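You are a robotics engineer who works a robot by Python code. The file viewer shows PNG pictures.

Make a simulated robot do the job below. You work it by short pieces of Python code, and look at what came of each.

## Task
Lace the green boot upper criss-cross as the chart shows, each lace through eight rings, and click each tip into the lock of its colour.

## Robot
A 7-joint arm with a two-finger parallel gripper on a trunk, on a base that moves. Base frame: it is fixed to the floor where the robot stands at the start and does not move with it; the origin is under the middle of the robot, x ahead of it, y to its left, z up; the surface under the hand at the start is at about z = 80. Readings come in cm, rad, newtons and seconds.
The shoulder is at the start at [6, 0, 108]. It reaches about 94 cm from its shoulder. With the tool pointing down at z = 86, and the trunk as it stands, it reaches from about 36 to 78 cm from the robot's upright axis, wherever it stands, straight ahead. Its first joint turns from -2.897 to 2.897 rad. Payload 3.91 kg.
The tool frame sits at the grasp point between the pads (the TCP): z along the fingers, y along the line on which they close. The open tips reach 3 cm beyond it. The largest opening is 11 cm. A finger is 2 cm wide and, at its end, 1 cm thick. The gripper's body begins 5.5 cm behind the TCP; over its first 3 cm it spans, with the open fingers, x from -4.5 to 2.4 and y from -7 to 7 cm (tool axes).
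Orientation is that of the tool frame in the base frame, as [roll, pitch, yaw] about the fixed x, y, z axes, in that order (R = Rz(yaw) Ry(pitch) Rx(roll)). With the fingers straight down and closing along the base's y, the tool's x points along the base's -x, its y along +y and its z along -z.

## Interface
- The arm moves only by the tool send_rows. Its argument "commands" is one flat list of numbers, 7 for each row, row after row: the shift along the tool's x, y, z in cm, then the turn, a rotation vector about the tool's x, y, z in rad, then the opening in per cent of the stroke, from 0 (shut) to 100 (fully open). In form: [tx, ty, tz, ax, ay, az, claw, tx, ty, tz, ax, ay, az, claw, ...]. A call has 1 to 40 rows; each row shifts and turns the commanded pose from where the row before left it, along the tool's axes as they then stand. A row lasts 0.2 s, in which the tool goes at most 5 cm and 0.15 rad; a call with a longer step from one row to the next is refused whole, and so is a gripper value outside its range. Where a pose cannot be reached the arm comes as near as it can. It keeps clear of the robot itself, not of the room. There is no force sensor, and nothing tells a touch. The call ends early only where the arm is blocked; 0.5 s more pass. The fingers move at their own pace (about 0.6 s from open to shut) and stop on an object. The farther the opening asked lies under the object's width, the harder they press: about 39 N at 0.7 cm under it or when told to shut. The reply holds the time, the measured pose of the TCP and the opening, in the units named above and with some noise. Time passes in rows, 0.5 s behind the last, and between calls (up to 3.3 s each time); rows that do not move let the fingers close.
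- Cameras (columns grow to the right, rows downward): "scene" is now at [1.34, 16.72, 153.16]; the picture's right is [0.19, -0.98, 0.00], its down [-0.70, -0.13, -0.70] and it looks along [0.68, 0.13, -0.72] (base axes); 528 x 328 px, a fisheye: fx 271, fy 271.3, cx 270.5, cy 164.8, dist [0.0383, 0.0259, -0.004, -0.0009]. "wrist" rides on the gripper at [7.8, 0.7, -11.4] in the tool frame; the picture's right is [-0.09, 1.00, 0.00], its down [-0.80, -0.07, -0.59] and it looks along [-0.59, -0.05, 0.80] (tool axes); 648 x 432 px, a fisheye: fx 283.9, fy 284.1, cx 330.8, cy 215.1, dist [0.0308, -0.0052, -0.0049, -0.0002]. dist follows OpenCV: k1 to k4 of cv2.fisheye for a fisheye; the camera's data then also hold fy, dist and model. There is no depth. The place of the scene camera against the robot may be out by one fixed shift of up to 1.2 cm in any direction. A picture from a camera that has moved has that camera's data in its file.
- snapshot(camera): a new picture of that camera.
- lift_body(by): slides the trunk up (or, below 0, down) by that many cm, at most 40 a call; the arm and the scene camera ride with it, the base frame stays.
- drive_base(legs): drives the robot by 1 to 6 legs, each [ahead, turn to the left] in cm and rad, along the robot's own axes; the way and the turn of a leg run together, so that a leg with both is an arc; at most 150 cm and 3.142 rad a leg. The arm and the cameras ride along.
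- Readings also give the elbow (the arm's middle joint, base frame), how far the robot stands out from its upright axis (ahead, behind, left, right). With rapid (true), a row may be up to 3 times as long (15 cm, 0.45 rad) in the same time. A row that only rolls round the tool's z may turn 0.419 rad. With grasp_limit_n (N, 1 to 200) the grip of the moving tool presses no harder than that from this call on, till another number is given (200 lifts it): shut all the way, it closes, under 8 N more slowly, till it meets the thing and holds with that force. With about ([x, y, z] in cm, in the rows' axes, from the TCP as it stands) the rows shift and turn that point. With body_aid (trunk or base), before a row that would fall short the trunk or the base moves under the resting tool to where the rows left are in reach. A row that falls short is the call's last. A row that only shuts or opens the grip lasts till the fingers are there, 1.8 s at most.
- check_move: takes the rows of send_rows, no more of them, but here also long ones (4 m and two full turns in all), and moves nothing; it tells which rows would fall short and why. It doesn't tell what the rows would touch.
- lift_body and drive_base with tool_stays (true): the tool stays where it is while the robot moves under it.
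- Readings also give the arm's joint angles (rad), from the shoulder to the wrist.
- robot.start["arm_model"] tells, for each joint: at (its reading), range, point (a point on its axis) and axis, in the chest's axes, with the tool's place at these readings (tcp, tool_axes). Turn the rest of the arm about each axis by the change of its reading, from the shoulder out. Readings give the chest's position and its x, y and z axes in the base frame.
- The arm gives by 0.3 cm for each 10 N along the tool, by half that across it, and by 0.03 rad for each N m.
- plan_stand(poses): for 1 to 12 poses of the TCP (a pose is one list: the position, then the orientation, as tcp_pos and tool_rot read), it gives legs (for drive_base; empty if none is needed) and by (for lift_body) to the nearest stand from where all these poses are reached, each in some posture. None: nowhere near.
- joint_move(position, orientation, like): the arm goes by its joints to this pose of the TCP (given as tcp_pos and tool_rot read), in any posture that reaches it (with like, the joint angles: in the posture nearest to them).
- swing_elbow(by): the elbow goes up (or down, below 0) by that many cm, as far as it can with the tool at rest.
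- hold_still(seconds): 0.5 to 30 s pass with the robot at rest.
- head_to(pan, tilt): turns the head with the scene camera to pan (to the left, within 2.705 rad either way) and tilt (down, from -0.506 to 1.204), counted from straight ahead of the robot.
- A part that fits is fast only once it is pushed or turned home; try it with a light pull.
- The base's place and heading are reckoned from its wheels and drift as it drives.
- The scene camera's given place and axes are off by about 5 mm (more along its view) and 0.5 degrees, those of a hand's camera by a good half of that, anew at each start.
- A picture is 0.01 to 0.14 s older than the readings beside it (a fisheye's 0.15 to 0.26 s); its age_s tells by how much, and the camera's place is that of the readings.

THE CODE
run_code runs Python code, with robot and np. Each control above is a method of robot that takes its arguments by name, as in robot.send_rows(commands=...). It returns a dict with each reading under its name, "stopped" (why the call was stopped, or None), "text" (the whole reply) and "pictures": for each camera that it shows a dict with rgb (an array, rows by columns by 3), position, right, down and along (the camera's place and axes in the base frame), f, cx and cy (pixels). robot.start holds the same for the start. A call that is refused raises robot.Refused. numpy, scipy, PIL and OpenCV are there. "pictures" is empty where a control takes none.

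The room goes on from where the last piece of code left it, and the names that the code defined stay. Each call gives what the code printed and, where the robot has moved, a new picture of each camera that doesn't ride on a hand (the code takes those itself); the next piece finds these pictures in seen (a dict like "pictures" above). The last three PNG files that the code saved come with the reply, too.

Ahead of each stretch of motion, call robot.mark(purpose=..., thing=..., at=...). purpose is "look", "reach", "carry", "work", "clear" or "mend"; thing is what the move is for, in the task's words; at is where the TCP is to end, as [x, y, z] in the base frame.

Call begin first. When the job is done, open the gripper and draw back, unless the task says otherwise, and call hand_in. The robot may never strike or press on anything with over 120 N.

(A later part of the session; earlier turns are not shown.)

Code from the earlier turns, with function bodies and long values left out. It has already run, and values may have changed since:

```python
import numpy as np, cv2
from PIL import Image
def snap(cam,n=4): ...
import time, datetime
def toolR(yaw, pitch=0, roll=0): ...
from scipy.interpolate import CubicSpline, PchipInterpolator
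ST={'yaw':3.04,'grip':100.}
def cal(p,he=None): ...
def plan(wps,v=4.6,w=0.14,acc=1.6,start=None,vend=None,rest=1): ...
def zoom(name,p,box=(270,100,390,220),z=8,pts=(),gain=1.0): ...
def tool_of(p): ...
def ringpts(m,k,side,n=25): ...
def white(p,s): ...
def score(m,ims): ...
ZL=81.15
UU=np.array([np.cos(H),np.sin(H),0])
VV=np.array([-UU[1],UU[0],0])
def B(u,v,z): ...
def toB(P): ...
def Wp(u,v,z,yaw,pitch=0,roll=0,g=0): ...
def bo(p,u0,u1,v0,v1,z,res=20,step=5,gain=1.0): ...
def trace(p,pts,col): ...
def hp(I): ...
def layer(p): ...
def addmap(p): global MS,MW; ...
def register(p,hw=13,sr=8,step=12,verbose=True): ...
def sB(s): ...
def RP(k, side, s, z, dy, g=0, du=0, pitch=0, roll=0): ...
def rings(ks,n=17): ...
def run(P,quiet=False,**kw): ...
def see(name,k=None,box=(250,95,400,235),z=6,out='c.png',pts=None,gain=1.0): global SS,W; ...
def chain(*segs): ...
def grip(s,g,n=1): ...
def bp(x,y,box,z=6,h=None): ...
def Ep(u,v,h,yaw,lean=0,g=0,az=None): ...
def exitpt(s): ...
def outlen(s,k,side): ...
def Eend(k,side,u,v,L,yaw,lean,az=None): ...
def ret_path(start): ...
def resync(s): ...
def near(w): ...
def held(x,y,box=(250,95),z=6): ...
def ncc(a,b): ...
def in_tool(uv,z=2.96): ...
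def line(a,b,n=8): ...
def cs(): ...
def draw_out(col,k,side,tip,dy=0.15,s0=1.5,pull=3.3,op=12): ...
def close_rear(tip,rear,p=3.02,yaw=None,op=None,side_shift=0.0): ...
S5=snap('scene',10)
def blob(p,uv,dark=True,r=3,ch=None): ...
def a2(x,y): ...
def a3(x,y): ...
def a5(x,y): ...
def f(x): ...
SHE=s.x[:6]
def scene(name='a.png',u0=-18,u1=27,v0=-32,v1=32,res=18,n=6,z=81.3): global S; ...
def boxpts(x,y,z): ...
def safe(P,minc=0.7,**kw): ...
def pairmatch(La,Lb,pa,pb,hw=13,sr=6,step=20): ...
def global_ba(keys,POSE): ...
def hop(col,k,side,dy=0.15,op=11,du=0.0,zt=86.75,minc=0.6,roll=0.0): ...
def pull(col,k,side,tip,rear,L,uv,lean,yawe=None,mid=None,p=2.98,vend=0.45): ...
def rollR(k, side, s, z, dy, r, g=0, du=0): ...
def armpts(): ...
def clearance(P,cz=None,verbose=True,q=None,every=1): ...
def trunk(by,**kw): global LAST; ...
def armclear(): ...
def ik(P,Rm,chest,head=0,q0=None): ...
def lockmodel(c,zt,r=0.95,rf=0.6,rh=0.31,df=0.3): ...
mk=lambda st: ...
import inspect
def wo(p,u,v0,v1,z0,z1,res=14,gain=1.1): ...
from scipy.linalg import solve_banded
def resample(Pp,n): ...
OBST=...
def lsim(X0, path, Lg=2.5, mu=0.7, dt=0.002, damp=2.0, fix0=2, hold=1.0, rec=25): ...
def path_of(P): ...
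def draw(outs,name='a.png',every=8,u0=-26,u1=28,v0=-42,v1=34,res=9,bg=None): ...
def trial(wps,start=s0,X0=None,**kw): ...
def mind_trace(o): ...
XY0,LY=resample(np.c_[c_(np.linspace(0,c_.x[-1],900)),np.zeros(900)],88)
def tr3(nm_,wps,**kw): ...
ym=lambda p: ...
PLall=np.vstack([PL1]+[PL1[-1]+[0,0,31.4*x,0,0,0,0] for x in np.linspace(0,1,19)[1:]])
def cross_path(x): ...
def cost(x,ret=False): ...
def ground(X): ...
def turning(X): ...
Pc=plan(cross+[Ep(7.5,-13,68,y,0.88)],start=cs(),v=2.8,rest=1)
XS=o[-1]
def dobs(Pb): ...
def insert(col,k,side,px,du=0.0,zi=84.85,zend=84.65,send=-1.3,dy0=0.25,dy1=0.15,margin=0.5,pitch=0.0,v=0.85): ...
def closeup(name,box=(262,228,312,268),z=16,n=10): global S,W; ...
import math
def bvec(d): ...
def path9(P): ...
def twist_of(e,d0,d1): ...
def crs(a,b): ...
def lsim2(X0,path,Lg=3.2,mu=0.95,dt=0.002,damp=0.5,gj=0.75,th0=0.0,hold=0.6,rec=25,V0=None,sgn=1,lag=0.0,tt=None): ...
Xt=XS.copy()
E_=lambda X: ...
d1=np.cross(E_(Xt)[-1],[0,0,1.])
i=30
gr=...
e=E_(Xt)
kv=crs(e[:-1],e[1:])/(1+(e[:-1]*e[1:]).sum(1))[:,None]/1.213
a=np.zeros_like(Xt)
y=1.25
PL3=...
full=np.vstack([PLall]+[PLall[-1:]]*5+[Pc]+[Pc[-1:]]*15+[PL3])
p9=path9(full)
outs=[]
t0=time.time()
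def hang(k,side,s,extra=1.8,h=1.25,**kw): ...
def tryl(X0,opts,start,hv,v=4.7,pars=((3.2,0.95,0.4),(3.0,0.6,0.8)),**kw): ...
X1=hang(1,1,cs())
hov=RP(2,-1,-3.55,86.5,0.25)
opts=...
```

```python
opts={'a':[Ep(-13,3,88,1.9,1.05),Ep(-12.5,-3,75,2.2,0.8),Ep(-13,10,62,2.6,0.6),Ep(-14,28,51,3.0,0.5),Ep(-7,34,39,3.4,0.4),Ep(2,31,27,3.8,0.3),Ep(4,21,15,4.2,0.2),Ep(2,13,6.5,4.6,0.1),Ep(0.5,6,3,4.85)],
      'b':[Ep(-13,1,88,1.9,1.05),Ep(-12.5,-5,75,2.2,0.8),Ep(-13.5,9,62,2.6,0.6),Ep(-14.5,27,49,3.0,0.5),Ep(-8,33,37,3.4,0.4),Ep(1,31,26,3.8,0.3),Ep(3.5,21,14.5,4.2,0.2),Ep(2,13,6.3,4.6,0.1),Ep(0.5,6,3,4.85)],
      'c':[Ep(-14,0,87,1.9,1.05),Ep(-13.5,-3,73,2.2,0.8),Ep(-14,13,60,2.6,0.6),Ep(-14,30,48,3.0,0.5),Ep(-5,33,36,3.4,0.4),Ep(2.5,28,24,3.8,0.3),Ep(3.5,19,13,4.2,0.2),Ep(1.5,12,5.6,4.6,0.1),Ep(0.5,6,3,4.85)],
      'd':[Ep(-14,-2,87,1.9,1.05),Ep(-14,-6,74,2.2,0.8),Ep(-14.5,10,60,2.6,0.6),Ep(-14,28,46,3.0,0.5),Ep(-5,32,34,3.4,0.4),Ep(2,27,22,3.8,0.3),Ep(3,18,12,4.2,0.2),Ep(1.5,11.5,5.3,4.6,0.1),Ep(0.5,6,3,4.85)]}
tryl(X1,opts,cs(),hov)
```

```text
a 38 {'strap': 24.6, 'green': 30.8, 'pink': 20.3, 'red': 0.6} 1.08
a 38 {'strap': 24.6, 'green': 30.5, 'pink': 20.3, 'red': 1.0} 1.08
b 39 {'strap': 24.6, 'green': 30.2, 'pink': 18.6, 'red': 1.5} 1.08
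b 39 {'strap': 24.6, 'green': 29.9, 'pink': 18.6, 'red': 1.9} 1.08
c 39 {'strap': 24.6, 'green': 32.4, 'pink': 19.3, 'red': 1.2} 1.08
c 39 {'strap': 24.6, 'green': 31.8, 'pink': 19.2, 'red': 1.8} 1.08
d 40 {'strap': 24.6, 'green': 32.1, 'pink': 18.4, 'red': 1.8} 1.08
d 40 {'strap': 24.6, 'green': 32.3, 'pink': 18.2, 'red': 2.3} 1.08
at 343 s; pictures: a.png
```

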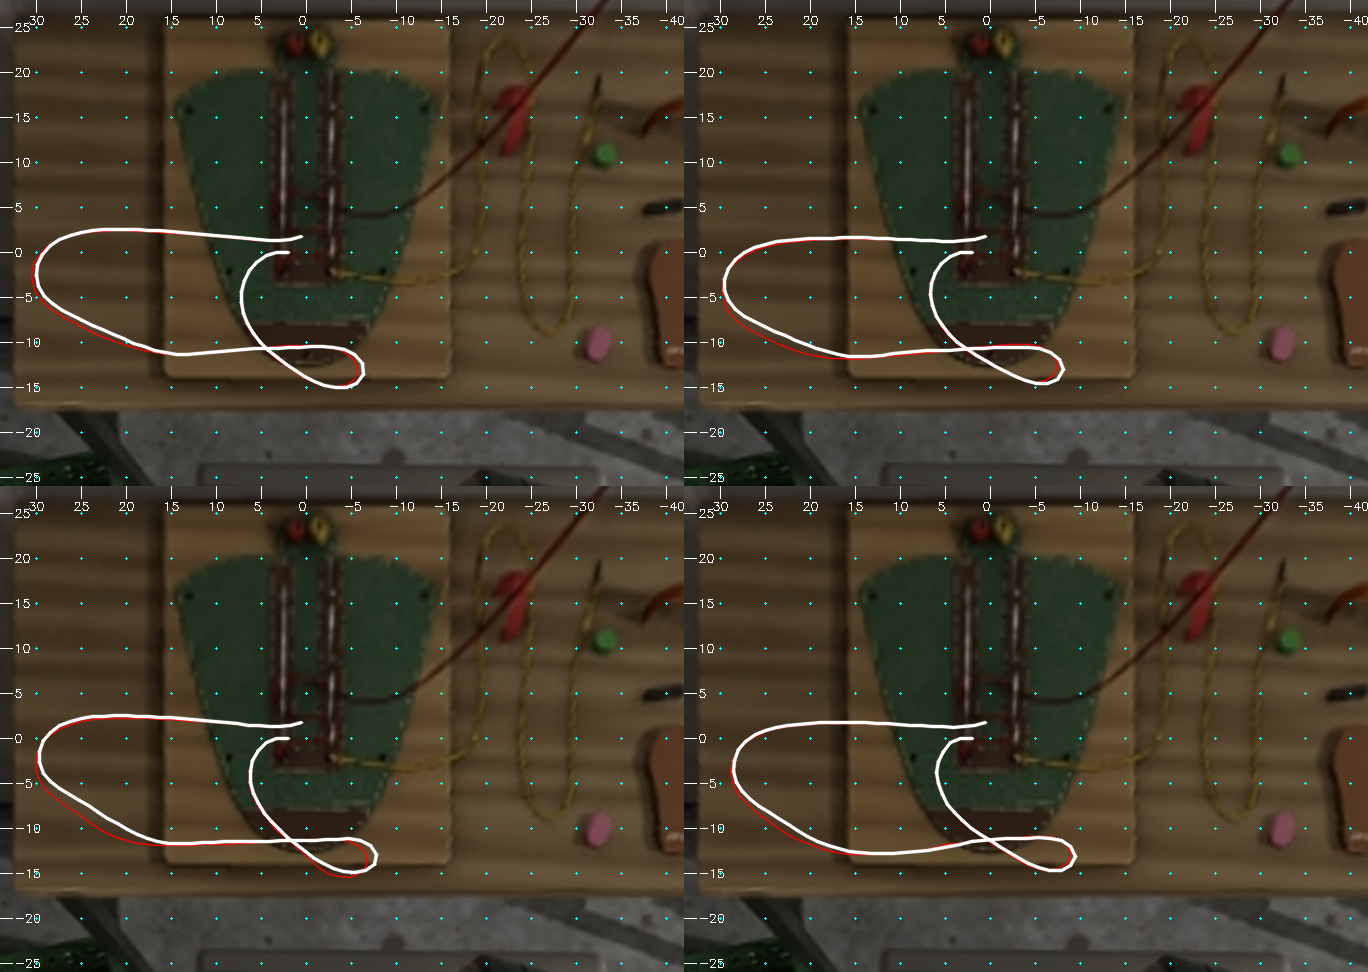

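```python
tail=[Ep(-6,34,38,3.4,0.4),Ep(2.5,30.5,26.5,3.8,0.3),Ep(4,20.5,15,4.2,0.2),Ep(2,13,6.5,4.6,0.1),Ep(0.5,6,3,4.85)]
opts={'a':[Ep(-10,5,89,1.9,1.1),Ep(-10,-2,77,2.2,0.85),Ep(-15.5,5,66,2.5,0.65),Ep(-15.5,28,51,3.0,0.5)]+tail,
      'b':[Ep(-13,6,88,1.9,1.1),Ep(-14,1,76,2.2,0.85),Ep(-16.5,11,64,2.5,0.65),Ep(-15.5,29,51,3.0,0.5)]+tail,
      'c':[Ep(-14,9,87,1.9,1.1),Ep(-15,7,74,2.2,0.8),Ep(-16,19,62,2.6,0.6),Ep(-15,32,51,3.0,0.5)]+tail,
      'd':[Ep(-11,4,89,1.9,1.1),Ep(-11,-4,78,2.2,0.85),Ep(-17,0,67,2.5,0.65),Ep(-16,26,50,3.0,0.5)]+tail}
tryl(X1,opts,cs(),hov)
```

```text
a 39 {'strap': 24.2, 'green': 30.2, 'pink': 22.3, 'red': 0.4} 1.08
a 39 {'strap': 24.0, 'green': 30.1, 'pink': 22.6, 'red': 1.0} 1.08
b 37 {'strap': 24.6, 'green': 34.0, 'pink': 24.9, 'red': 0.9} 1.08
b 37 {'strap': 24.6, 'green': 34.0, 'pink': 24.8, 'red': 1.2} 1.08
c 36 {'strap': 24.6, 'green': 34.0, 'pink': 33.6, 'red': 1.1} 1.08
c 36 {'strap': 24.6, 'green': 34.0, 'pink': 33.4, 'red': 1.5} 1.08
d 40 {'strap': 24.6, 'green': 30.6, 'pink': 19.9, 'red': 0.8} -0.92
d 40 {'strap': 24.6, 'green': 30.5, 'pink': 19.9, 'red': 1.2} -0.92
at 343 s; pictures: a.png
```

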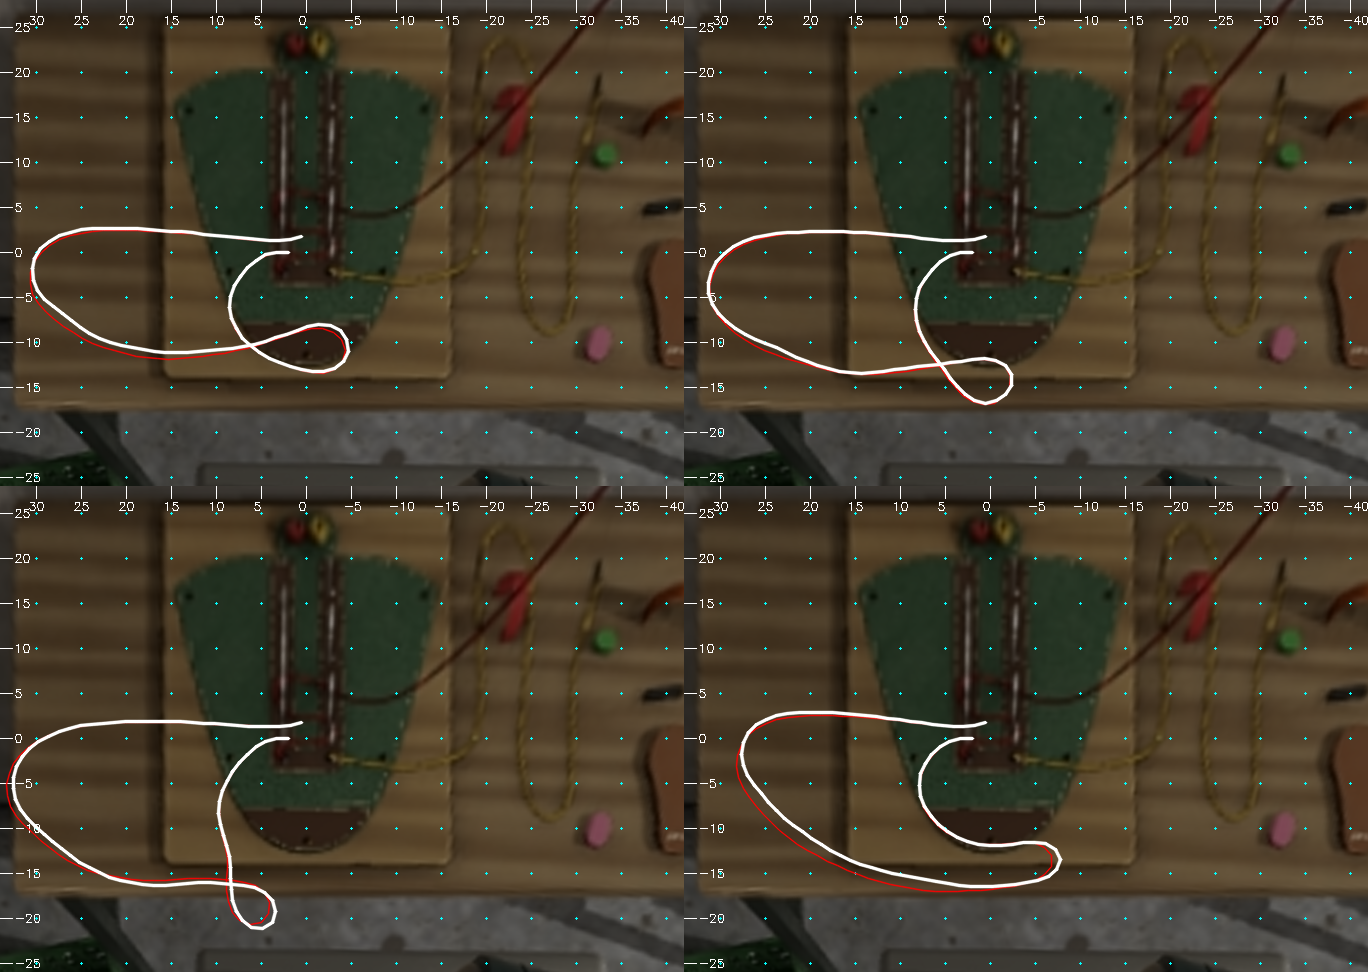

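```python
def tryl(X0,opts,start,hv,v=4.7,pars=((3.2,0.95,0.4,0.75),(2.7,0.6,0.8,1.5),(3.5,1.3,0.3,0.0)),th0=0.0,**kw):
    ims=[]; res=9; u0,u1,v0,v1=-26,28,-42,36
    for k_,w_ in opts.items():
        P=plan(w_+[hv],start=start,v=v,rest=1,vend=0.8); im=bo(cal(S5,SHE),u0,u1,v0,v1,80.6,res,5,0.55); r=[]
        for (Lg,mu,dm,gj),col in zip(pars,[(255,255,255),(255,80,80),(80,255,255)]):
            o,m,th=lsim2(X0,path9(P),Lg=Lg,mu=mu,damp=dm,gj=gj,th0=th0,hold=0.3); X=o[-1]; r.append((turning(X),min(m.values()),round(float(th[-1]),1)))
            cv2.polylines(im,[np.c_[(v1-X[:,1])*res,(u1-X[:,0])*res].astype(np.int32)],False,col,1,cv2.LINE_AA)
        pp=path9(P); cv2.polylines(im,[np.c_[(v1-pp[:,1])*res,(u1-pp[:,0])*res].astype(np.int32)],False,(255,255,0),1,cv2.LINE_AA); cv2.putText(im,k_,(30,40),0,1,(255,255,255),2)
        print(k_,len(P),r); ims.append(im)
    while len(ims)%2: ims.append(ims[0]*0)
    Image.fromarray(np.vstack([np.hstack(ims[i:i+2]) for i in range(0,len(ims),2)])).save('a.png')
opts={'a':[Ep(-13,3,93,1.9,1.15),Ep(-16,0,81,2.2,0.9),Ep(-19.5,9,68,2.5,0.65),Ep(-17,27,53,3.0,0.5)]+tail,
      'b':[Ep(-12,3,93,1.9,1.15),Ep(-14,-2,81,2.2,0.9),Ep(-19,5,69,2.5,0.65),Ep(-17,26,53,3.0,0.5)]+tail,
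      'c':[Ep(-12,6,92,1.9,1.15),Ep(-15,3,80,2.2,0.9),Ep(-19,13,68,2.5,0.65),Ep(-16,30,53,3.0,0.5)]+tail,
      'd':[Ep(-10,3,93,1.9,1.15),Ep(-11,-4,82,2.2,0.9),Ep(-18,0,70,2.5,0.65),Ep(-17.5,24,53,3.0,0.5)]+tail}
tryl(X1,opts,cs(),hov)
```

```text
a 39 [(-0.92, 1.0, 6.3), (-0.92, 1.7, 6.3), (-0.92, 0.9, 0.0)]
b 39 [(-0.92, 1.1, 6.3), (-0.92, 1.7, 6.3), (-0.92, 0.7, 0.0)]
c 38 [(-0.92, 1.1, 6.3), (-0.92, 1.4, 6.3), (-0.92, 0.6, 0.0)]
d 41 [(-0.92, 0.9, 6.6), (-0.92, 1.3, 6.7), (-0.92, 0.6, 0.0)]
at 343 s; pictures: a.png
```

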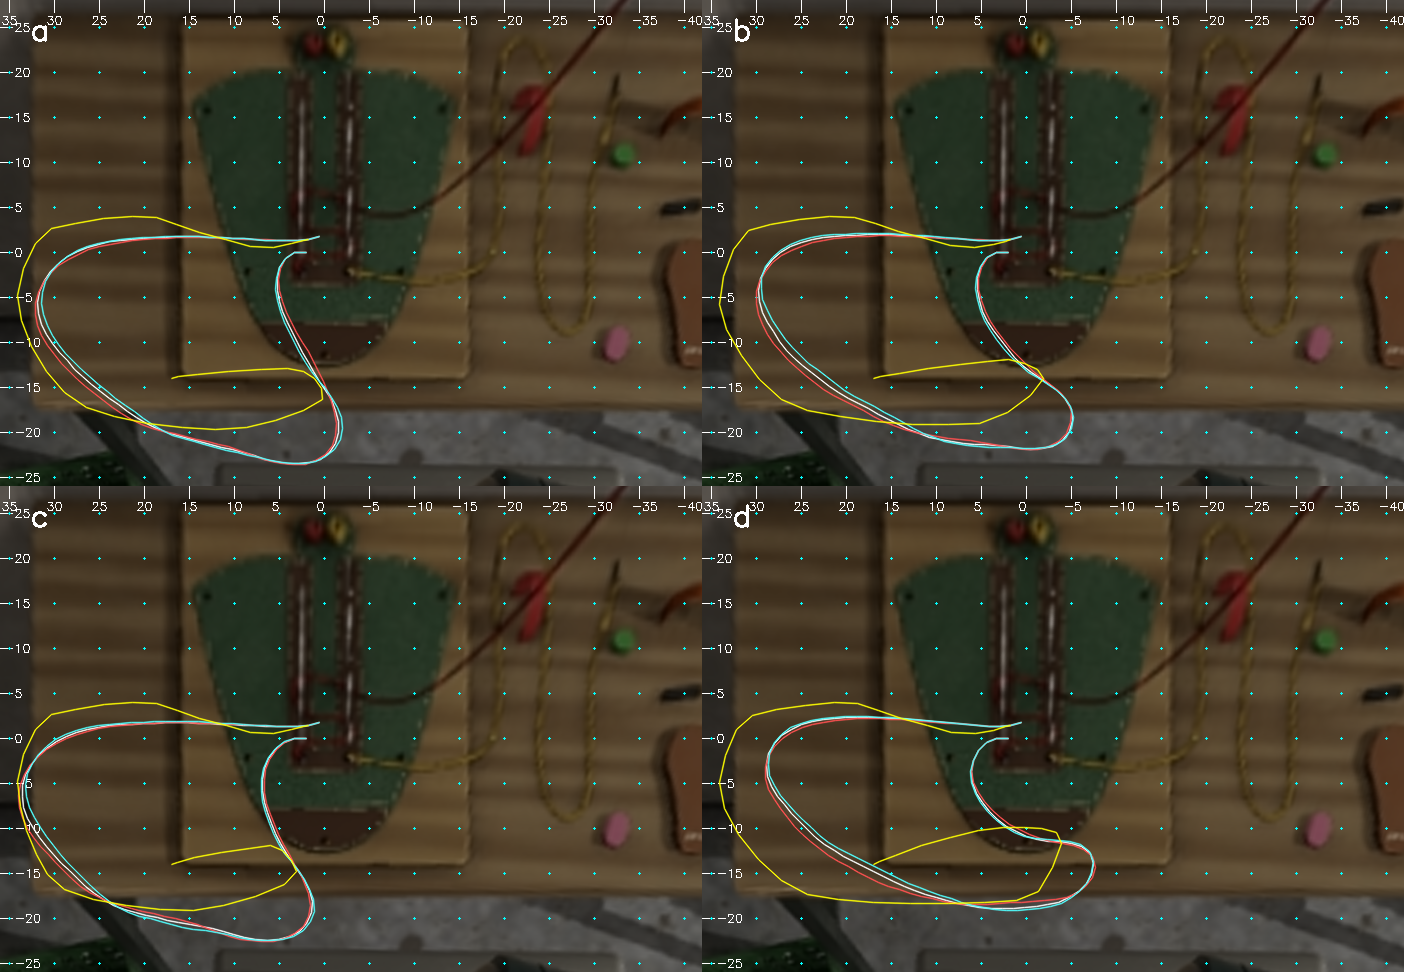

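```python
w_=[Ep(-11.2,3,92.5,1.9,1.25),Ep(-12.8,-3,81.5,2.2,0.95),Ep(-18.3,3,69.5,2.5,0.65),Ep(-16.8,25,53,3.0,0.5)]+tail
P=plan(w_+[hov],start=cs(),v=4.7,rest=1,vend=0.8); print(len(P))
robot.mark(purpose='carry',thing='yellow lace tip to the second right ring',at=list(hov[:3]))
if safe(P,1.0):
    ST['yaw']-=2*np.pi; see('y2a',2); scene('a.png',-22,27,-36,34,16)
```

```text
40
every row is in reach
  clearance (3.33, 29, 'hand', 3.33, 'arm', 11.55, 'ikerr', 0.0, [2.9, 20.6, 100.2]) table 34.6
t 351.3 tcp [51.85, 23.15, 86.44] rot [-3.141, 0.001, -1.413] w 0.44 q [0.019, 0.834, 0.384, 2.089, -0.85, 0.379, -0.773] chest z 115.68 stop None
   rows 39 err [-0.18 -0.22 -0.06] [ 0 -1  1]
  reg n 144 shift [0.01 0.01 0.12] rot [-0.3 -0.7 -1. ] px 0.12
  tool [ 1.507  0.694 86.461 -1.323 -0.     0.     0.   ] w 0.44 vs cmd [-0.11 -0.15 -0.04] [-3. -0.  0.]
at 353 s; pictures: scene, c.png, a.png
```

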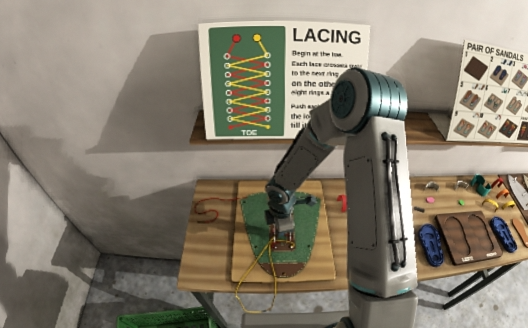

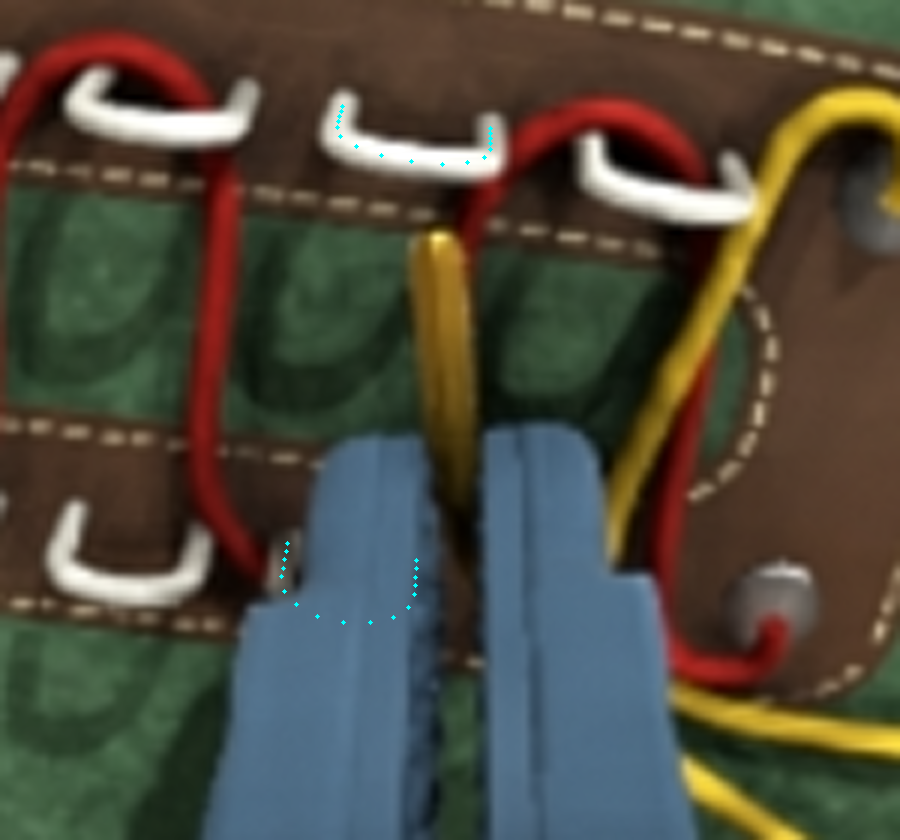

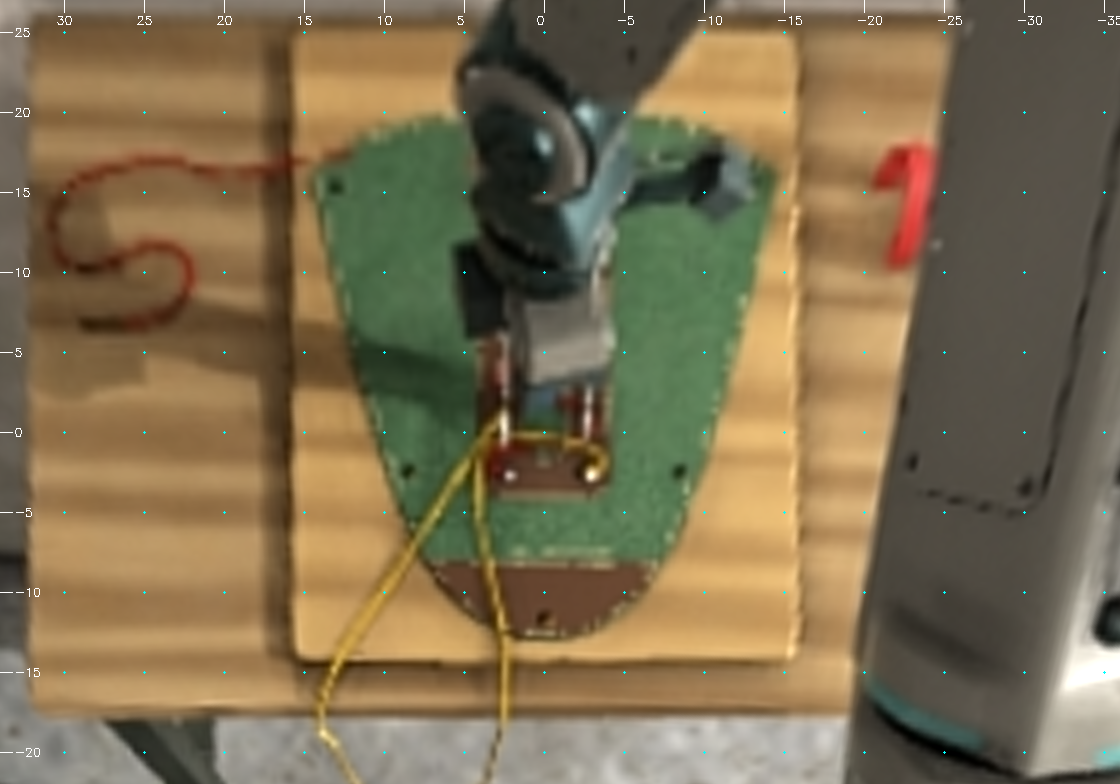

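```python
S=cal(snap('scene',8),SHE); zoom('b.png',S,(200,200,340,328),7,(),1.4)
src=inspect.getsource(lsim2)
old="""        pen=np.maximum(ground(Y)-Y[:,2],0)*w; Y[:,2]+=pen
        d=Y[:,:2]-X[:,:2]; dn=np.linalg.norm(d,axis=1)+1e-12; Y[:,:2]-=d*np.minimum(1,mu*np.minimum(pen,6*g*dt*dt)/dn)[:,None]
"""
new="""        Q=np.stack([np.maximum(Y[:,0],-15.9),np.minimum(Y[:,1],31.1),np.clip(Y[:,2],76,ground(Y)-1.3)],1); N=Y-Q; dd=np.linalg.norm(N,axis=1)+1e-9; N/=dd[:,None]
        pen=np.maximum(1.3-dd,0)*w; Y+=N*pen[:,None]
        d=Y-X; d-=N*(d*N).sum(1)[:,None]; dn=np.linalg.norm(d,axis=1)+1e-12; Y-=d*np.minimum(1,mu*np.minimum(pen,40*g*dt*dt)/dn)[:,None]
"""
assert old in src
import linecache
def redef(s_,nm):
    fn=f'<{nm}{time.time()}>'; linecache.cache[fn]=(len(s_),None,s_.splitlines(True),fn); exec(compile(s_,fn,'exec'),globals())
redef(src.replace(old,new),'lsim2')
PY2=P.copy(); outs=[]
for mu in (0.25,0.4,0.6,0.9):
    o,m,th=lsim2(X1,path9(PY2),mu=mu,damp=0.3,hold=1.5); outs.append(o); print(mu,turning(o[-1]),o[-1][:,2].min().round(1))
draw(outs,every=25)
```

```text
0.25 1.08 50.6
0.4 1.08 52.1
0.6 -0.92 54.9
0.9 -0.92 66.8
at 353 s; pictures: b.png, a.png
```

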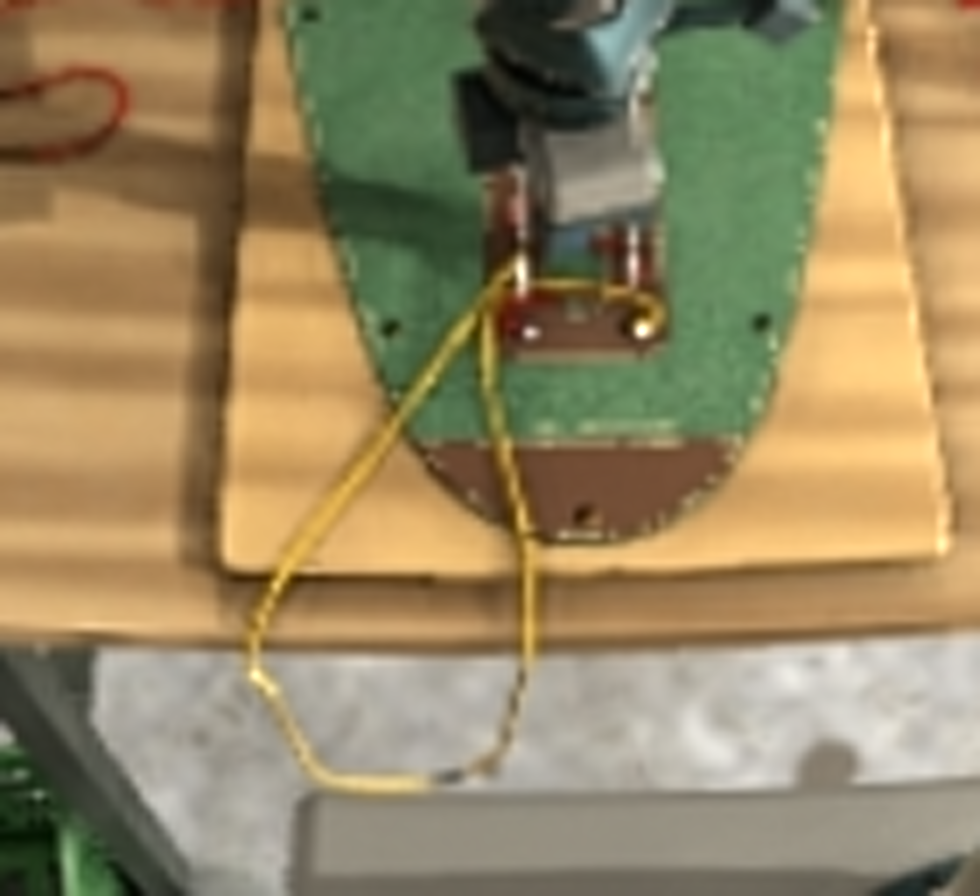

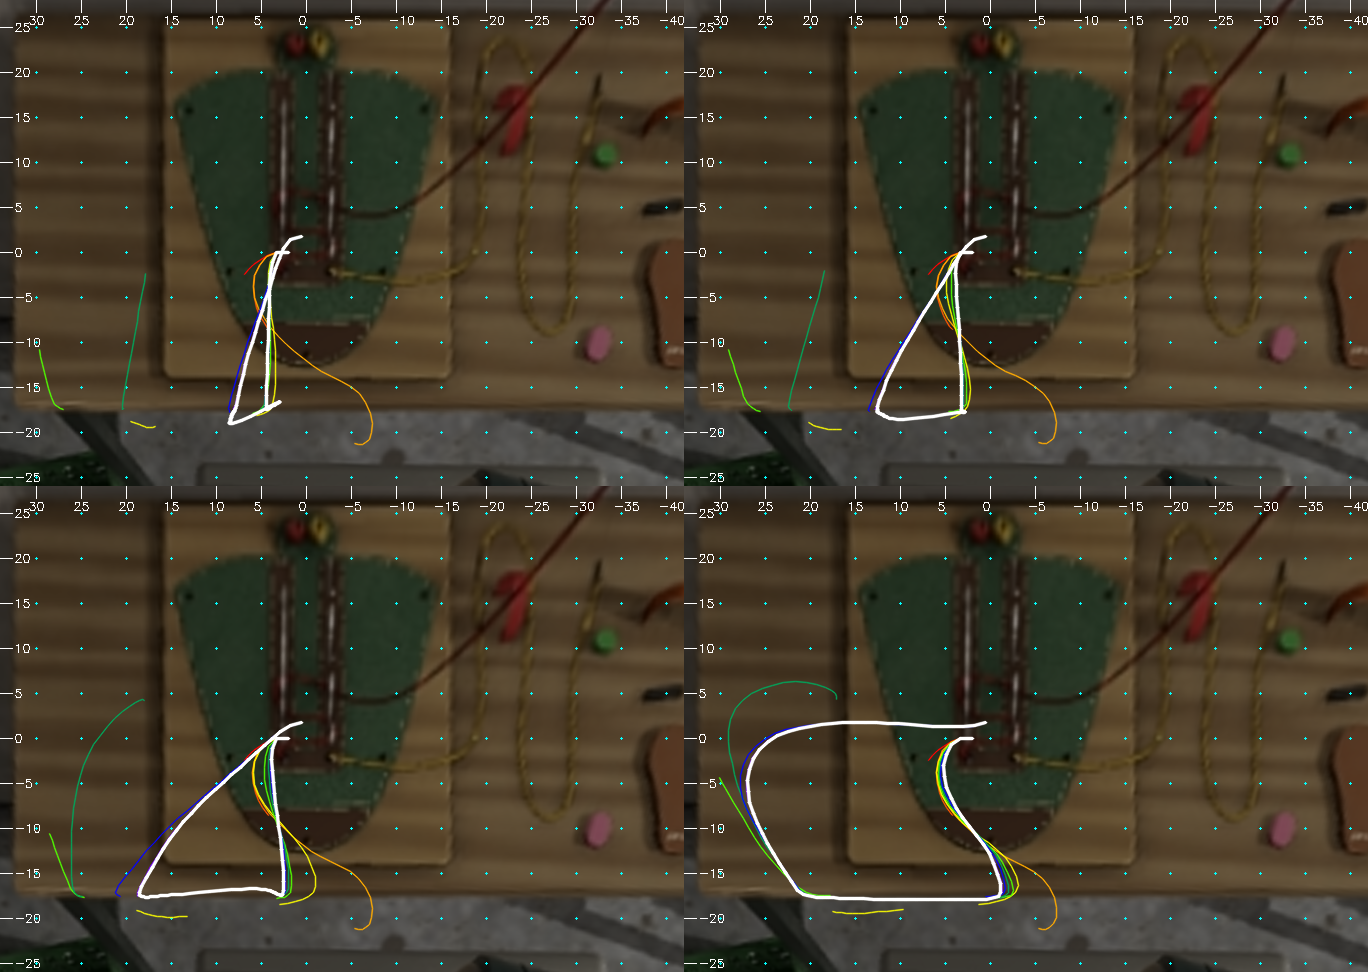

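```python
o,m,th=lsim2(X1,path9(PY2),mu=0.43,damp=0.3,hold=1.5); X2=o[-1]; TH2=th[-1]; print(TH2)
PARS2=((3.2,0.43,0.3,0.75),(2.8,0.33,0.5,1.5),(3.4,0.6,0.3,0.3))
s0=cs(); s0[3]+=2*np.pi
def Q(u,v,h,yw,l=None): return Ep(u,v,h,yw,min(1.1,max(0,(h-5)/85)) if l is None else l)
end=[Ep(8,21,21,4.3,0.5),Ep(10,14.5,11,4.6,0.4),Ep(6,9.5,4.5,4.8,0.1),Ep(1.2,5.5,2.8,4.9)]
opts={'a':[Q(1,4,6,4.9),Q(-2,12,35,4.3),Q(-5,12,70,3.6),Q(-9,10,82,3.3),Q(-11,14,72,3.3),Q(-11,25,58,3.5),Q(-4,30,45,3.7),Q(3,28,33,4.0)]+end,
      'b':[Q(1,4,6,4.9),Q(-2,14,35,4.6),Q(-6,22,66,4.3),Q(-10,27,66,4.2),Q(-8,30,55,4.2),Q(-2,30,44,4.2),Q(3.5,27.5,33,4.25)]+end,
      'c':[Q(1,4,6,4.9),Q(-1,14,35,4.6),Q(-3,22,62,4.4),Q(-8,29,60,4.3),Q(-4,30.5,49,4.3),Q(3,28.5,35,4.3)]+end,
      'd':[Q(1,4,6,4.9),Q(-2,10,35,4.6),Q(-6,8,70,4.3),Q(-10,10,79,4.2),Q(-12,18,68,4.2),Q(-11,28,56,4.2),Q(-3,30,44,4.2),Q(3.5,28,33,4.25)]+end}
tryl(X2,opts,s0,hov,pars=PARS2,th0=TH2)
```

```text
5.610666312638202
a 47 [(-0.92, 0.7, 6.0), (-0.92, 0.3, 6.2), (-0.92, 1.1, 6.3)]
b 40 [(1.08, 6.1, 5.3), (1.08, 8.0, 4.7), (-0.92, 0.2, 6.3)]
c 39 [(1.08, 6.6, 5.4), (-0.92, 8.1, 5.0), (-0.92, 2.1, 6.2)]
d 46 [(-0.92, 1.0, 6.0), (-0.92, 1.0, 6.3), (-0.92, 0.8, 6.3)]
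at 353 s; pictures: a.png
```

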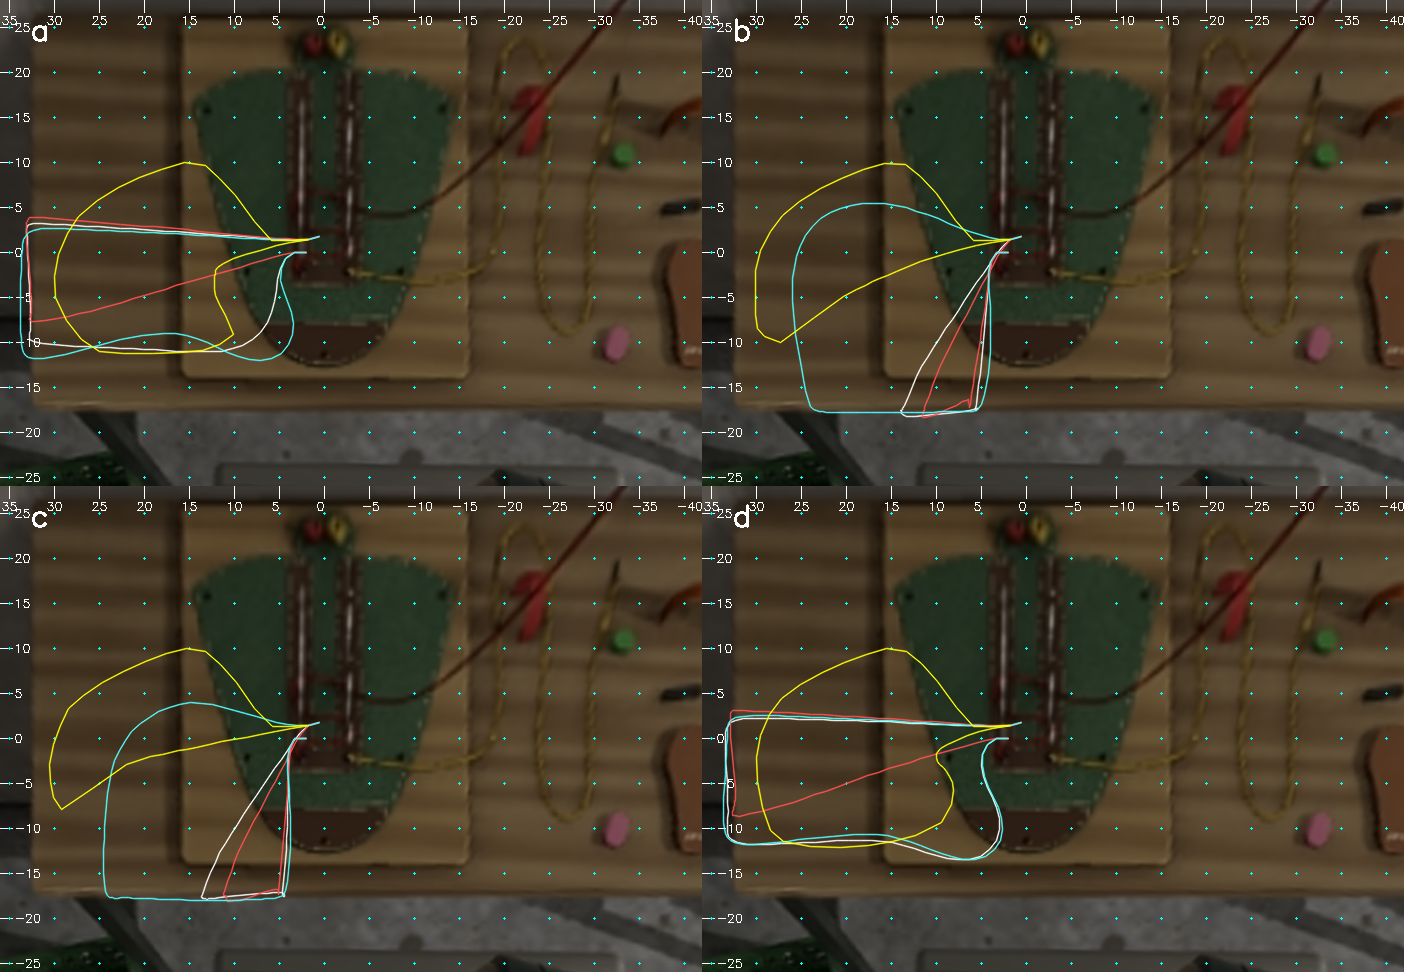

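```python
from scipy.ndimage import gaussian_filter1d
def curve(kp,n=200):
    kp=np.array(kp,float); d=np.r_[0,np.cumsum(np.linalg.norm(np.diff(kp,axis=0),axis=1))]; c=CubicSpline(d,kp,bc_type='natural')(np.linspace(0,d[-1],900)); X,L=resample(np.c_[c,0*c[:,0]],n); return X[:,:2],L
def laypath(kp,Ltot,s0,y0,y1,lead=4.5,ns=13,corr=None,send=9.0,leanf=None):
    C,L=curve(kp); s=np.linspace(0,Ltot,len(C)); T=np.gradient(gaussian_filter1d(C,4,axis=0,mode='nearest'),axis=0); T/=np.linalg.norm(T,axis=1)[:,None]
    ss=np.linspace(s0,Ltot-send,ns); out=[]
    for i,x in enumerate(ss):
        c=np.array([np.interp(x,s,C[:,j]) for j in (0,1)]); t=np.array([np.interp(x,s,T[:,j]) for j in (0,1)]); rem=Ltot-x
        ld=min(lead,rem*0.55); h=np.sqrt(max(rem**2-ld**2,0))-min(2.6,rem*0.33)-1.0; p=c+ld*t+(0 if corr is None else corr[i]); h=max(h,2.9)
        yw=y0+(y1-y0)*np.clip((i/(ns-1)),0,1); l=min(1.15,max(0,(h-4)/78)) if leanf is None else leanf(h,p)
        out.append(Ep(p[0],p[1],h,yw,l))
    return out,C,L,ss
def ilc(X0,kp,pre,s0,y0,y1,start,hv,th0=0.0,it=3,v=4.7,**kw):
    Lt=np.linalg.norm(np.diff(X0,axis=0),axis=1).sum()-1.2; corr=np.zeros((kw.get('ns',13),2))
    for j in range(it):
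        w_,C,L,ss=laypath(kp,Lt,s0,y0,y1,corr=corr,**kw); P=plan(pre+w_+[hv],start=start,v=v,rest=1,vend=0.8)
        o,m,th=lsim2(X0,path9(P),mu=0.43,damp=0.3,th0=th0,hold=0.3); X=o[-1]; sx=np.r_[0,np.cumsum(np.linalg.norm(np.diff(X,axis=0),axis=1))]; s=np.linspace(0,Lt,len(C))
        e=np.array([[np.interp(x,s,C[:,j])-np.interp(x,sx,X[:,j]) for j in (0,1)] for x in ss]); print('curve',round(L,1),'lace',round(Lt,1),'rows',len(P),'err',np.abs(e).max().round(1),turning(X),'zmin',X[:,2].min().round(1),m)
        if j<it-1: corr+=0.5*np.clip(gaussian_filter1d(e,0.7,axis=0),-4,4)
    return w_
kp=[(0,2),(-0.4,4.5),(-3,6.3),(-6.3,4.5),(-7.6,0),(-8.8,-4),(-11.8,-5.3),(-14.3,-2.5),(-14.6,5),(-14.4,15),(-13.5,24),(-9,29),(-2,29.3),(3.5,25.5),(4.8,18),(3,10),(1.3,4),(1.4,1.7)]
pre=[Q(1,4,6,4.9),Q(-2,7,35,4.4),Q(-5,3,68,3.7)]
w_=ilc(X2,kp,pre,15,3.3,4.88,s0,hov,th0=TH2,it=3)
tryl(X2,{'ilc':pre+w_},s0,hov,pars=PARS2,th0=TH2); print(np.array([toB(exitpt(w))-[0,0,ZL] for w in w_]).round(1))
```

```text
curve 98.2 lace 100.2 rows 49 err 20.4 -0.92 zmin 52.8 {'strap': 24.6, 'green': 34.0, 'pink': 27.3, 'red': 11.5}
curve 98.2 lace 100.2 rows 50 err 19.6 -0.92 zmin 53.7 {'strap': 24.6, 'green': 30.2, 'pink': 19.8, 'red': 8.1}
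curve 98.2 lace 100.2 rows 51 err 3.6 -0.92 zmin 79.8 {'strap': 20.6, 'green': 25.8, 'pink': 17.0, 'red': -0.0}
ilc 51 [(-0.92, -0.0, 6.3), (-2.92, -0.3, 12.6), (-0.92, -0.3, 6.5)]
[[ -4.6  -8.6  81.5]
 [-10.9 -10.2  75.1]
 [-12.   -1.2  68.8]
 [-11.3   9.4  62.4]
 [-11.2  19.4  56.1]
 [-11.2  25.6  49.7]
 [ -8.3  31.5  43.3]
 [ -2.5  34.9  36.9]
 [  4.2  33.4  30.5]
 [  9.   28.9  24.1]
 [  9.6  22.1  17.6]
 [  8.   15.8  11.1]
 [  5.7   9.2   4.2]]
at 353 s; pictures: a.png
```

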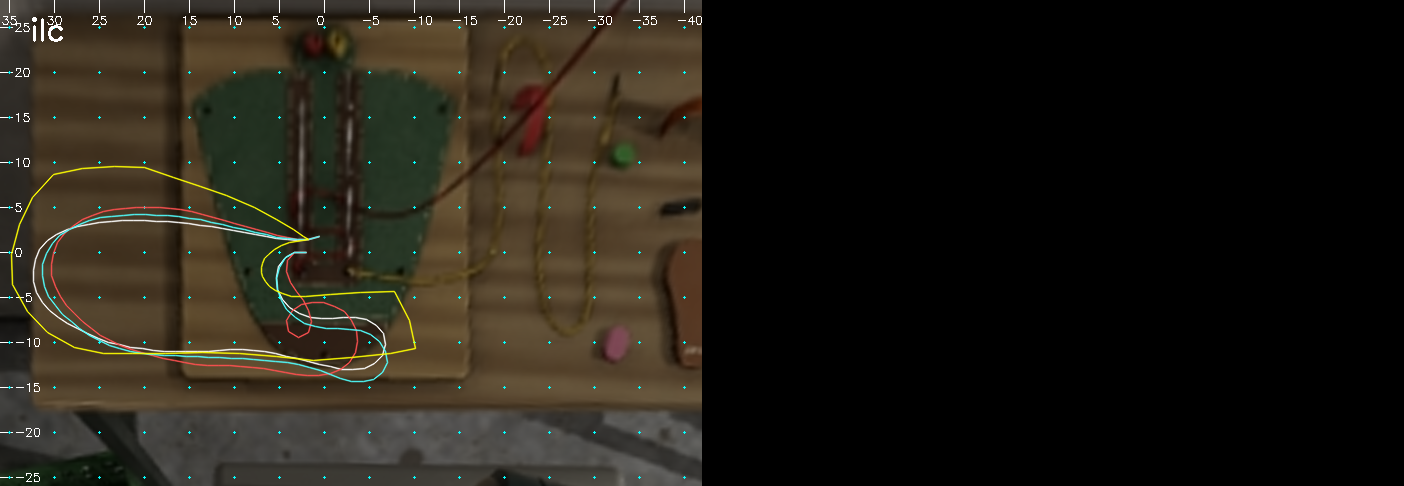

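```python
tail2=[Q(-11.5,6,57,3.8),Q(-11,20,44,4.05),Q(-6,29.5,33,4.3),Q(2.5,28,23,4.5),Q(4.5,19,13,4.7,0.15),Q(2.5,11,5.2,4.85,0.05),Q(1,5.5,2.9,4.92,0)]
opts={'a':[Q(1,4,6,4.9),Q(-2,9,35,4.35),Q(-5,9,70,3.6),Q(-5.5,3,87,3.25),Q(-5,-9,80,3.2),Q(-9,-14,72,3.35),Q(-13,-7,66,3.55)]+tail2,
      'b':[Q(1,4,6,4.9),Q(-2,7,35,4.35),Q(-5,3,68,3.6),Q(-4.6,-9,79,3.3),Q(-9,-14.5,72,3.35),Q(-13,-7,66,3.55)]+tail2,
      'c':[Q(1,4,6,4.9),Q(-2,9,35,4.35),Q(-5,9,70,3.6),Q(-5.5,3,88,3.25),Q(-5,-8,81,3.2),Q(-8.5,-14,74,3.35),Q(-13.5,-8,67,3.55)]+tail2,
      'd':[Q(1,4,6,4.9),Q(-2,5,35,4.35),Q(-6,-4,66,3.6),Q(-6,-13,74,3.3),Q(-11,-15,70,3.35),Q(-13.5,-7,65,3.55)]+tail2}
tryl(X2,opts,s0,hov,pars=PARS2,th0=TH2)
```

```text
a 53 [(-0.92, 1.4, 6.5), (-0.92, 1.5, 6.6), (-0.92, 1.1, 6.3)]
b 49 [(-2.92, 1.2, 12.6), (-2.92, 1.6, 12.5), (-2.92, 1.2, 12.7)]
c 53 [(-0.92, 1.5, 6.3), (-0.92, 1.5, 6.5), (-0.92, 1.1, 6.3)]
d 47 [(-2.92, 1.4, 12.7), (-2.92, 1.7, 12.6), (-2.92, 1.3, 12.7)]
at 353 s; pictures: a.png
```

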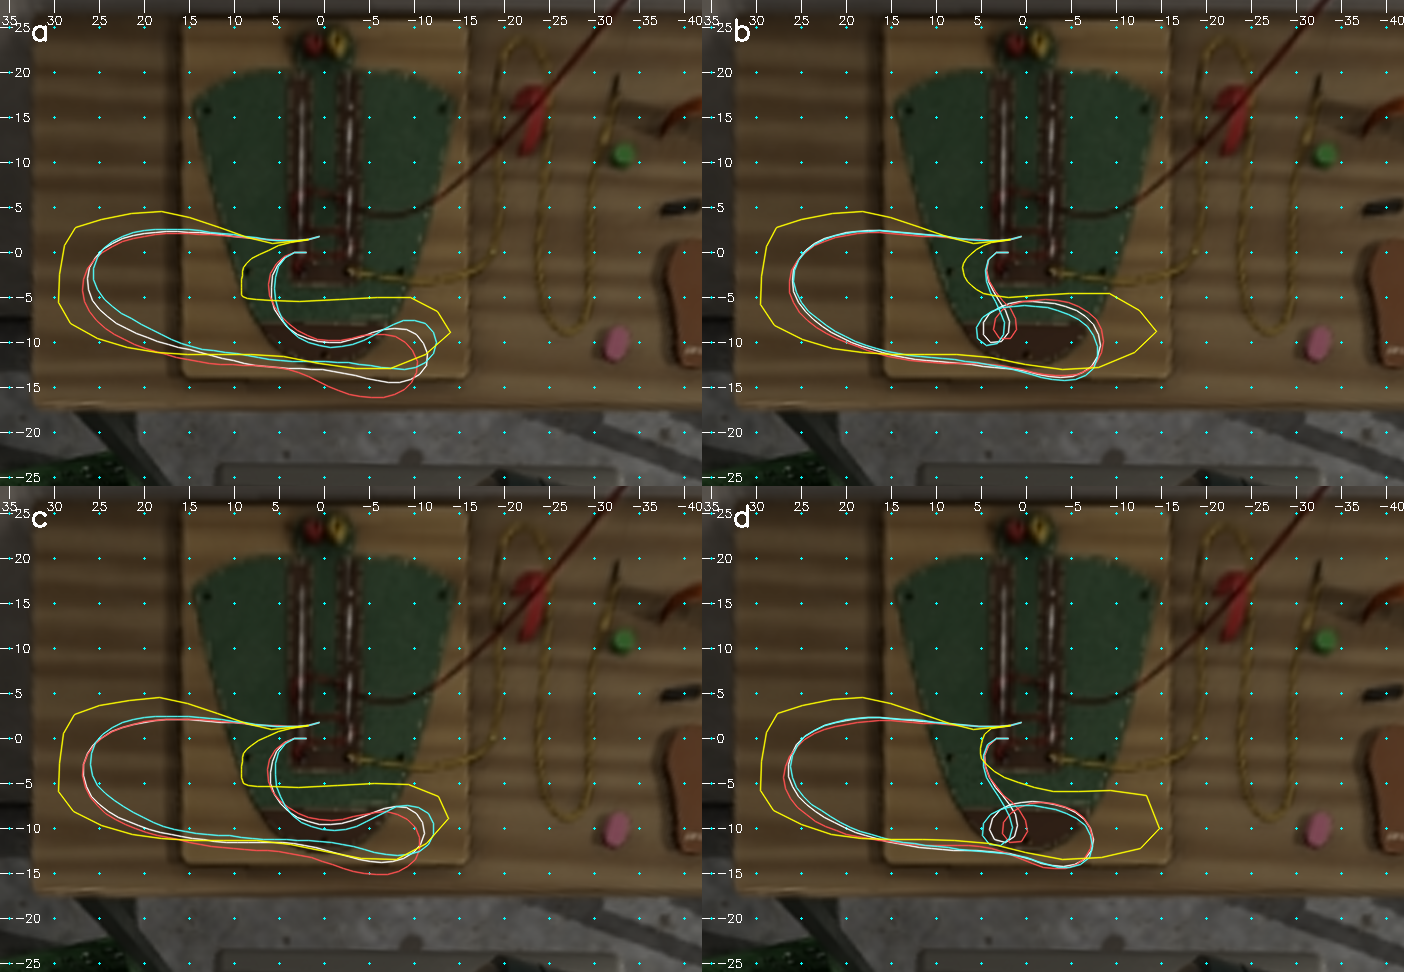

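```python
ST['yaw']+=2*np.pi if ST['yaw']<0 else 0
Pl=plan([Q(1,4,6,4.9),Q(-2,9,35,4.3),Q(-5,10,68,3.5),Q(-6,6,89,3.0,1.2)],start=cs(),v=4.6,rest=1); print(len(Pl),sB(cs()))
o,m,th=lsim2(X2,path9(Pl),mu=0.43,damp=0.3,th0=TH2,hold=2.5); X3=o[-1]; TH3=th[-1]; print(TH3)
robot.mark(purpose='mend',thing='lift the yellow loop that slid over the table edge',at=list(Pl[-1][:3]))
if safe(Pl,1.0): 
    scene('a.png',-22,27,-36,34,16)
```

```text
24 [ 1.622  0.84  86.5    4.962 -0.    -0.     0.   ]
-1.618933308230064
every row is in reach
  clearance (6.54, 4, 'hand', 6.54, 'arm', 11.42, 'ikerr', 0.0, [0.1, 5.0, 97.7]) table 34.7
t 359.0 tcp [42.18, 28.13, 170.61] rot [2.158, 0.854, 2.427] w 0.44 q [-0.101, -0.351, 0.176, 1.211, 0.269, 1.087, 0.471] chest z 115.68 stop None
   rows 23 err [ 0.28 -0.42  0.1 ] [-1 -1  4]
at 361 s; pictures: scene, a.png
```

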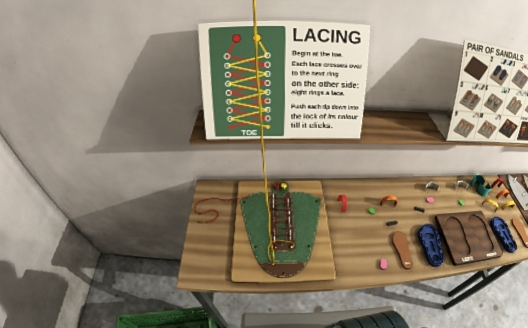

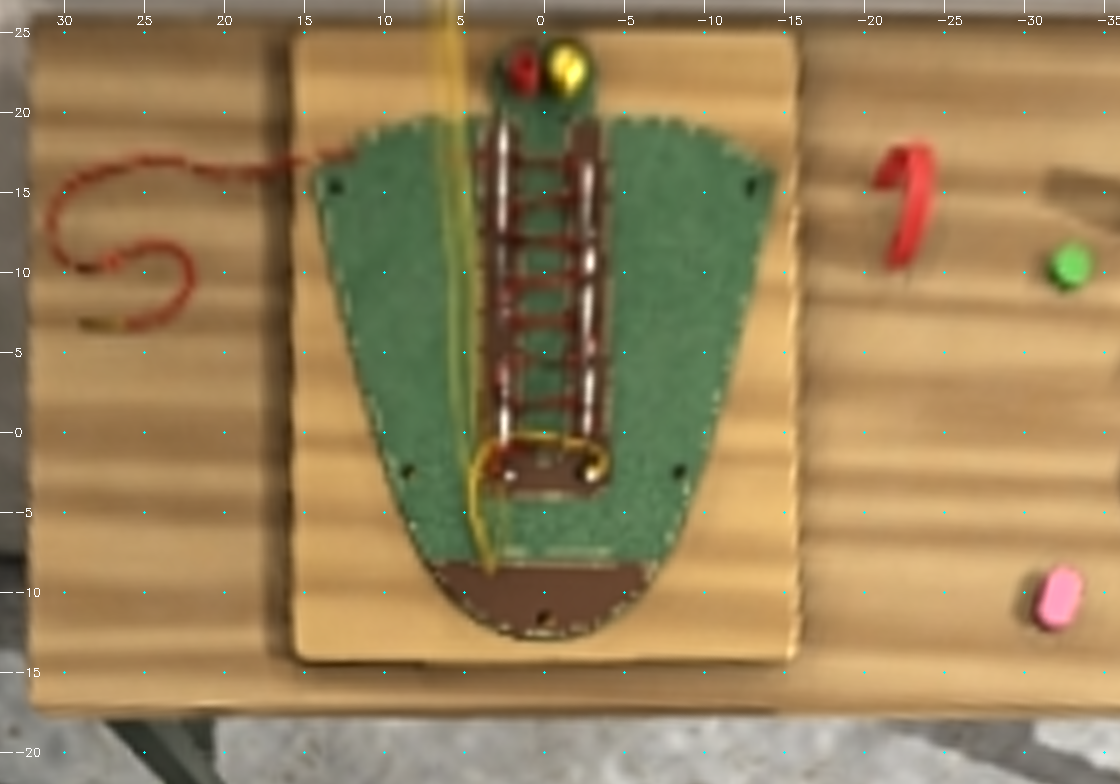

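```python
print(X3[:16].round(1))
tailA=[Q(-12.3,8,57,3.75),Q(-12,22,45,4.0),Q(-6.5,31,34,4.25),Q(2.5,30,23.5,4.5),Q(5,20,13,4.7,0.15),Q(2.8,11,5.2,4.85,0.05),Q(1,5.5,2.9,4.92,0)]
opts={'a':[Q(-5,-6,83,3.05),Q(-8.5,-11,76,3.2),Q(-13.5,-5,68,3.45)]+tailA,
      'b':[Q(-5,-7,82,3.05),Q(-8,-13,75,3.2),Q(-13.5,-7,68,3.45)]+tailA,
      'c':[Q(-4,-6,83,3.05),Q(-7.5,-11,76,3.2),Q(-13,-6,69,3.45)]+tailA,
      'd':[Q(-5,-8,81,3.05),Q(-8.5,-14,74,3.2),Q(-13.5,-8,67,3.45)]+tail2}
tryl(X3,opts,cs(),hov,pars=PARS2,th0=TH3)
```

```text
[[  0.    2.   81.6]
 [  0.    3.3  81.6]
 [ -0.5   4.4  81.5]
 [ -1.3   5.3  81.3]
 [ -2.4   5.9  81.3]
 [ -3.6   6.3  81.3]
 [ -4.9   6.5  81.3]
 [ -6.1   6.7  81.3]
 [ -7.3   6.8  81.5]
 [ -8.5   6.9  82. ]
 [ -9.3   7.   82.9]
 [ -9.9   7.   84. ]
 [-10.1   6.9  85.2]
 [-10.    6.9  86.5]
 [ -9.9   6.8  87.7]
 [ -9.7   6.7  89. ]]
a 36 [(-0.92, 1.0, 6.3), (-0.92, 1.4, 6.3), (-0.92, 0.9, 6.3)]
b 36 [(-0.92, 1.1, 6.3), (-0.92, 1.6, 6.3), (-0.92, 0.9, 6.3)]
c 36 [(-0.92, 0.9, 6.3), (-0.92, 1.5, 6.3), (-0.92, 0.9, 6.3)]
d 36 [(-0.92, 1.5, 6.3), (-0.92, 1.7, 6.3), (-0.92, 1.2, 6.3)]
at 361 s; pictures: a.png
```

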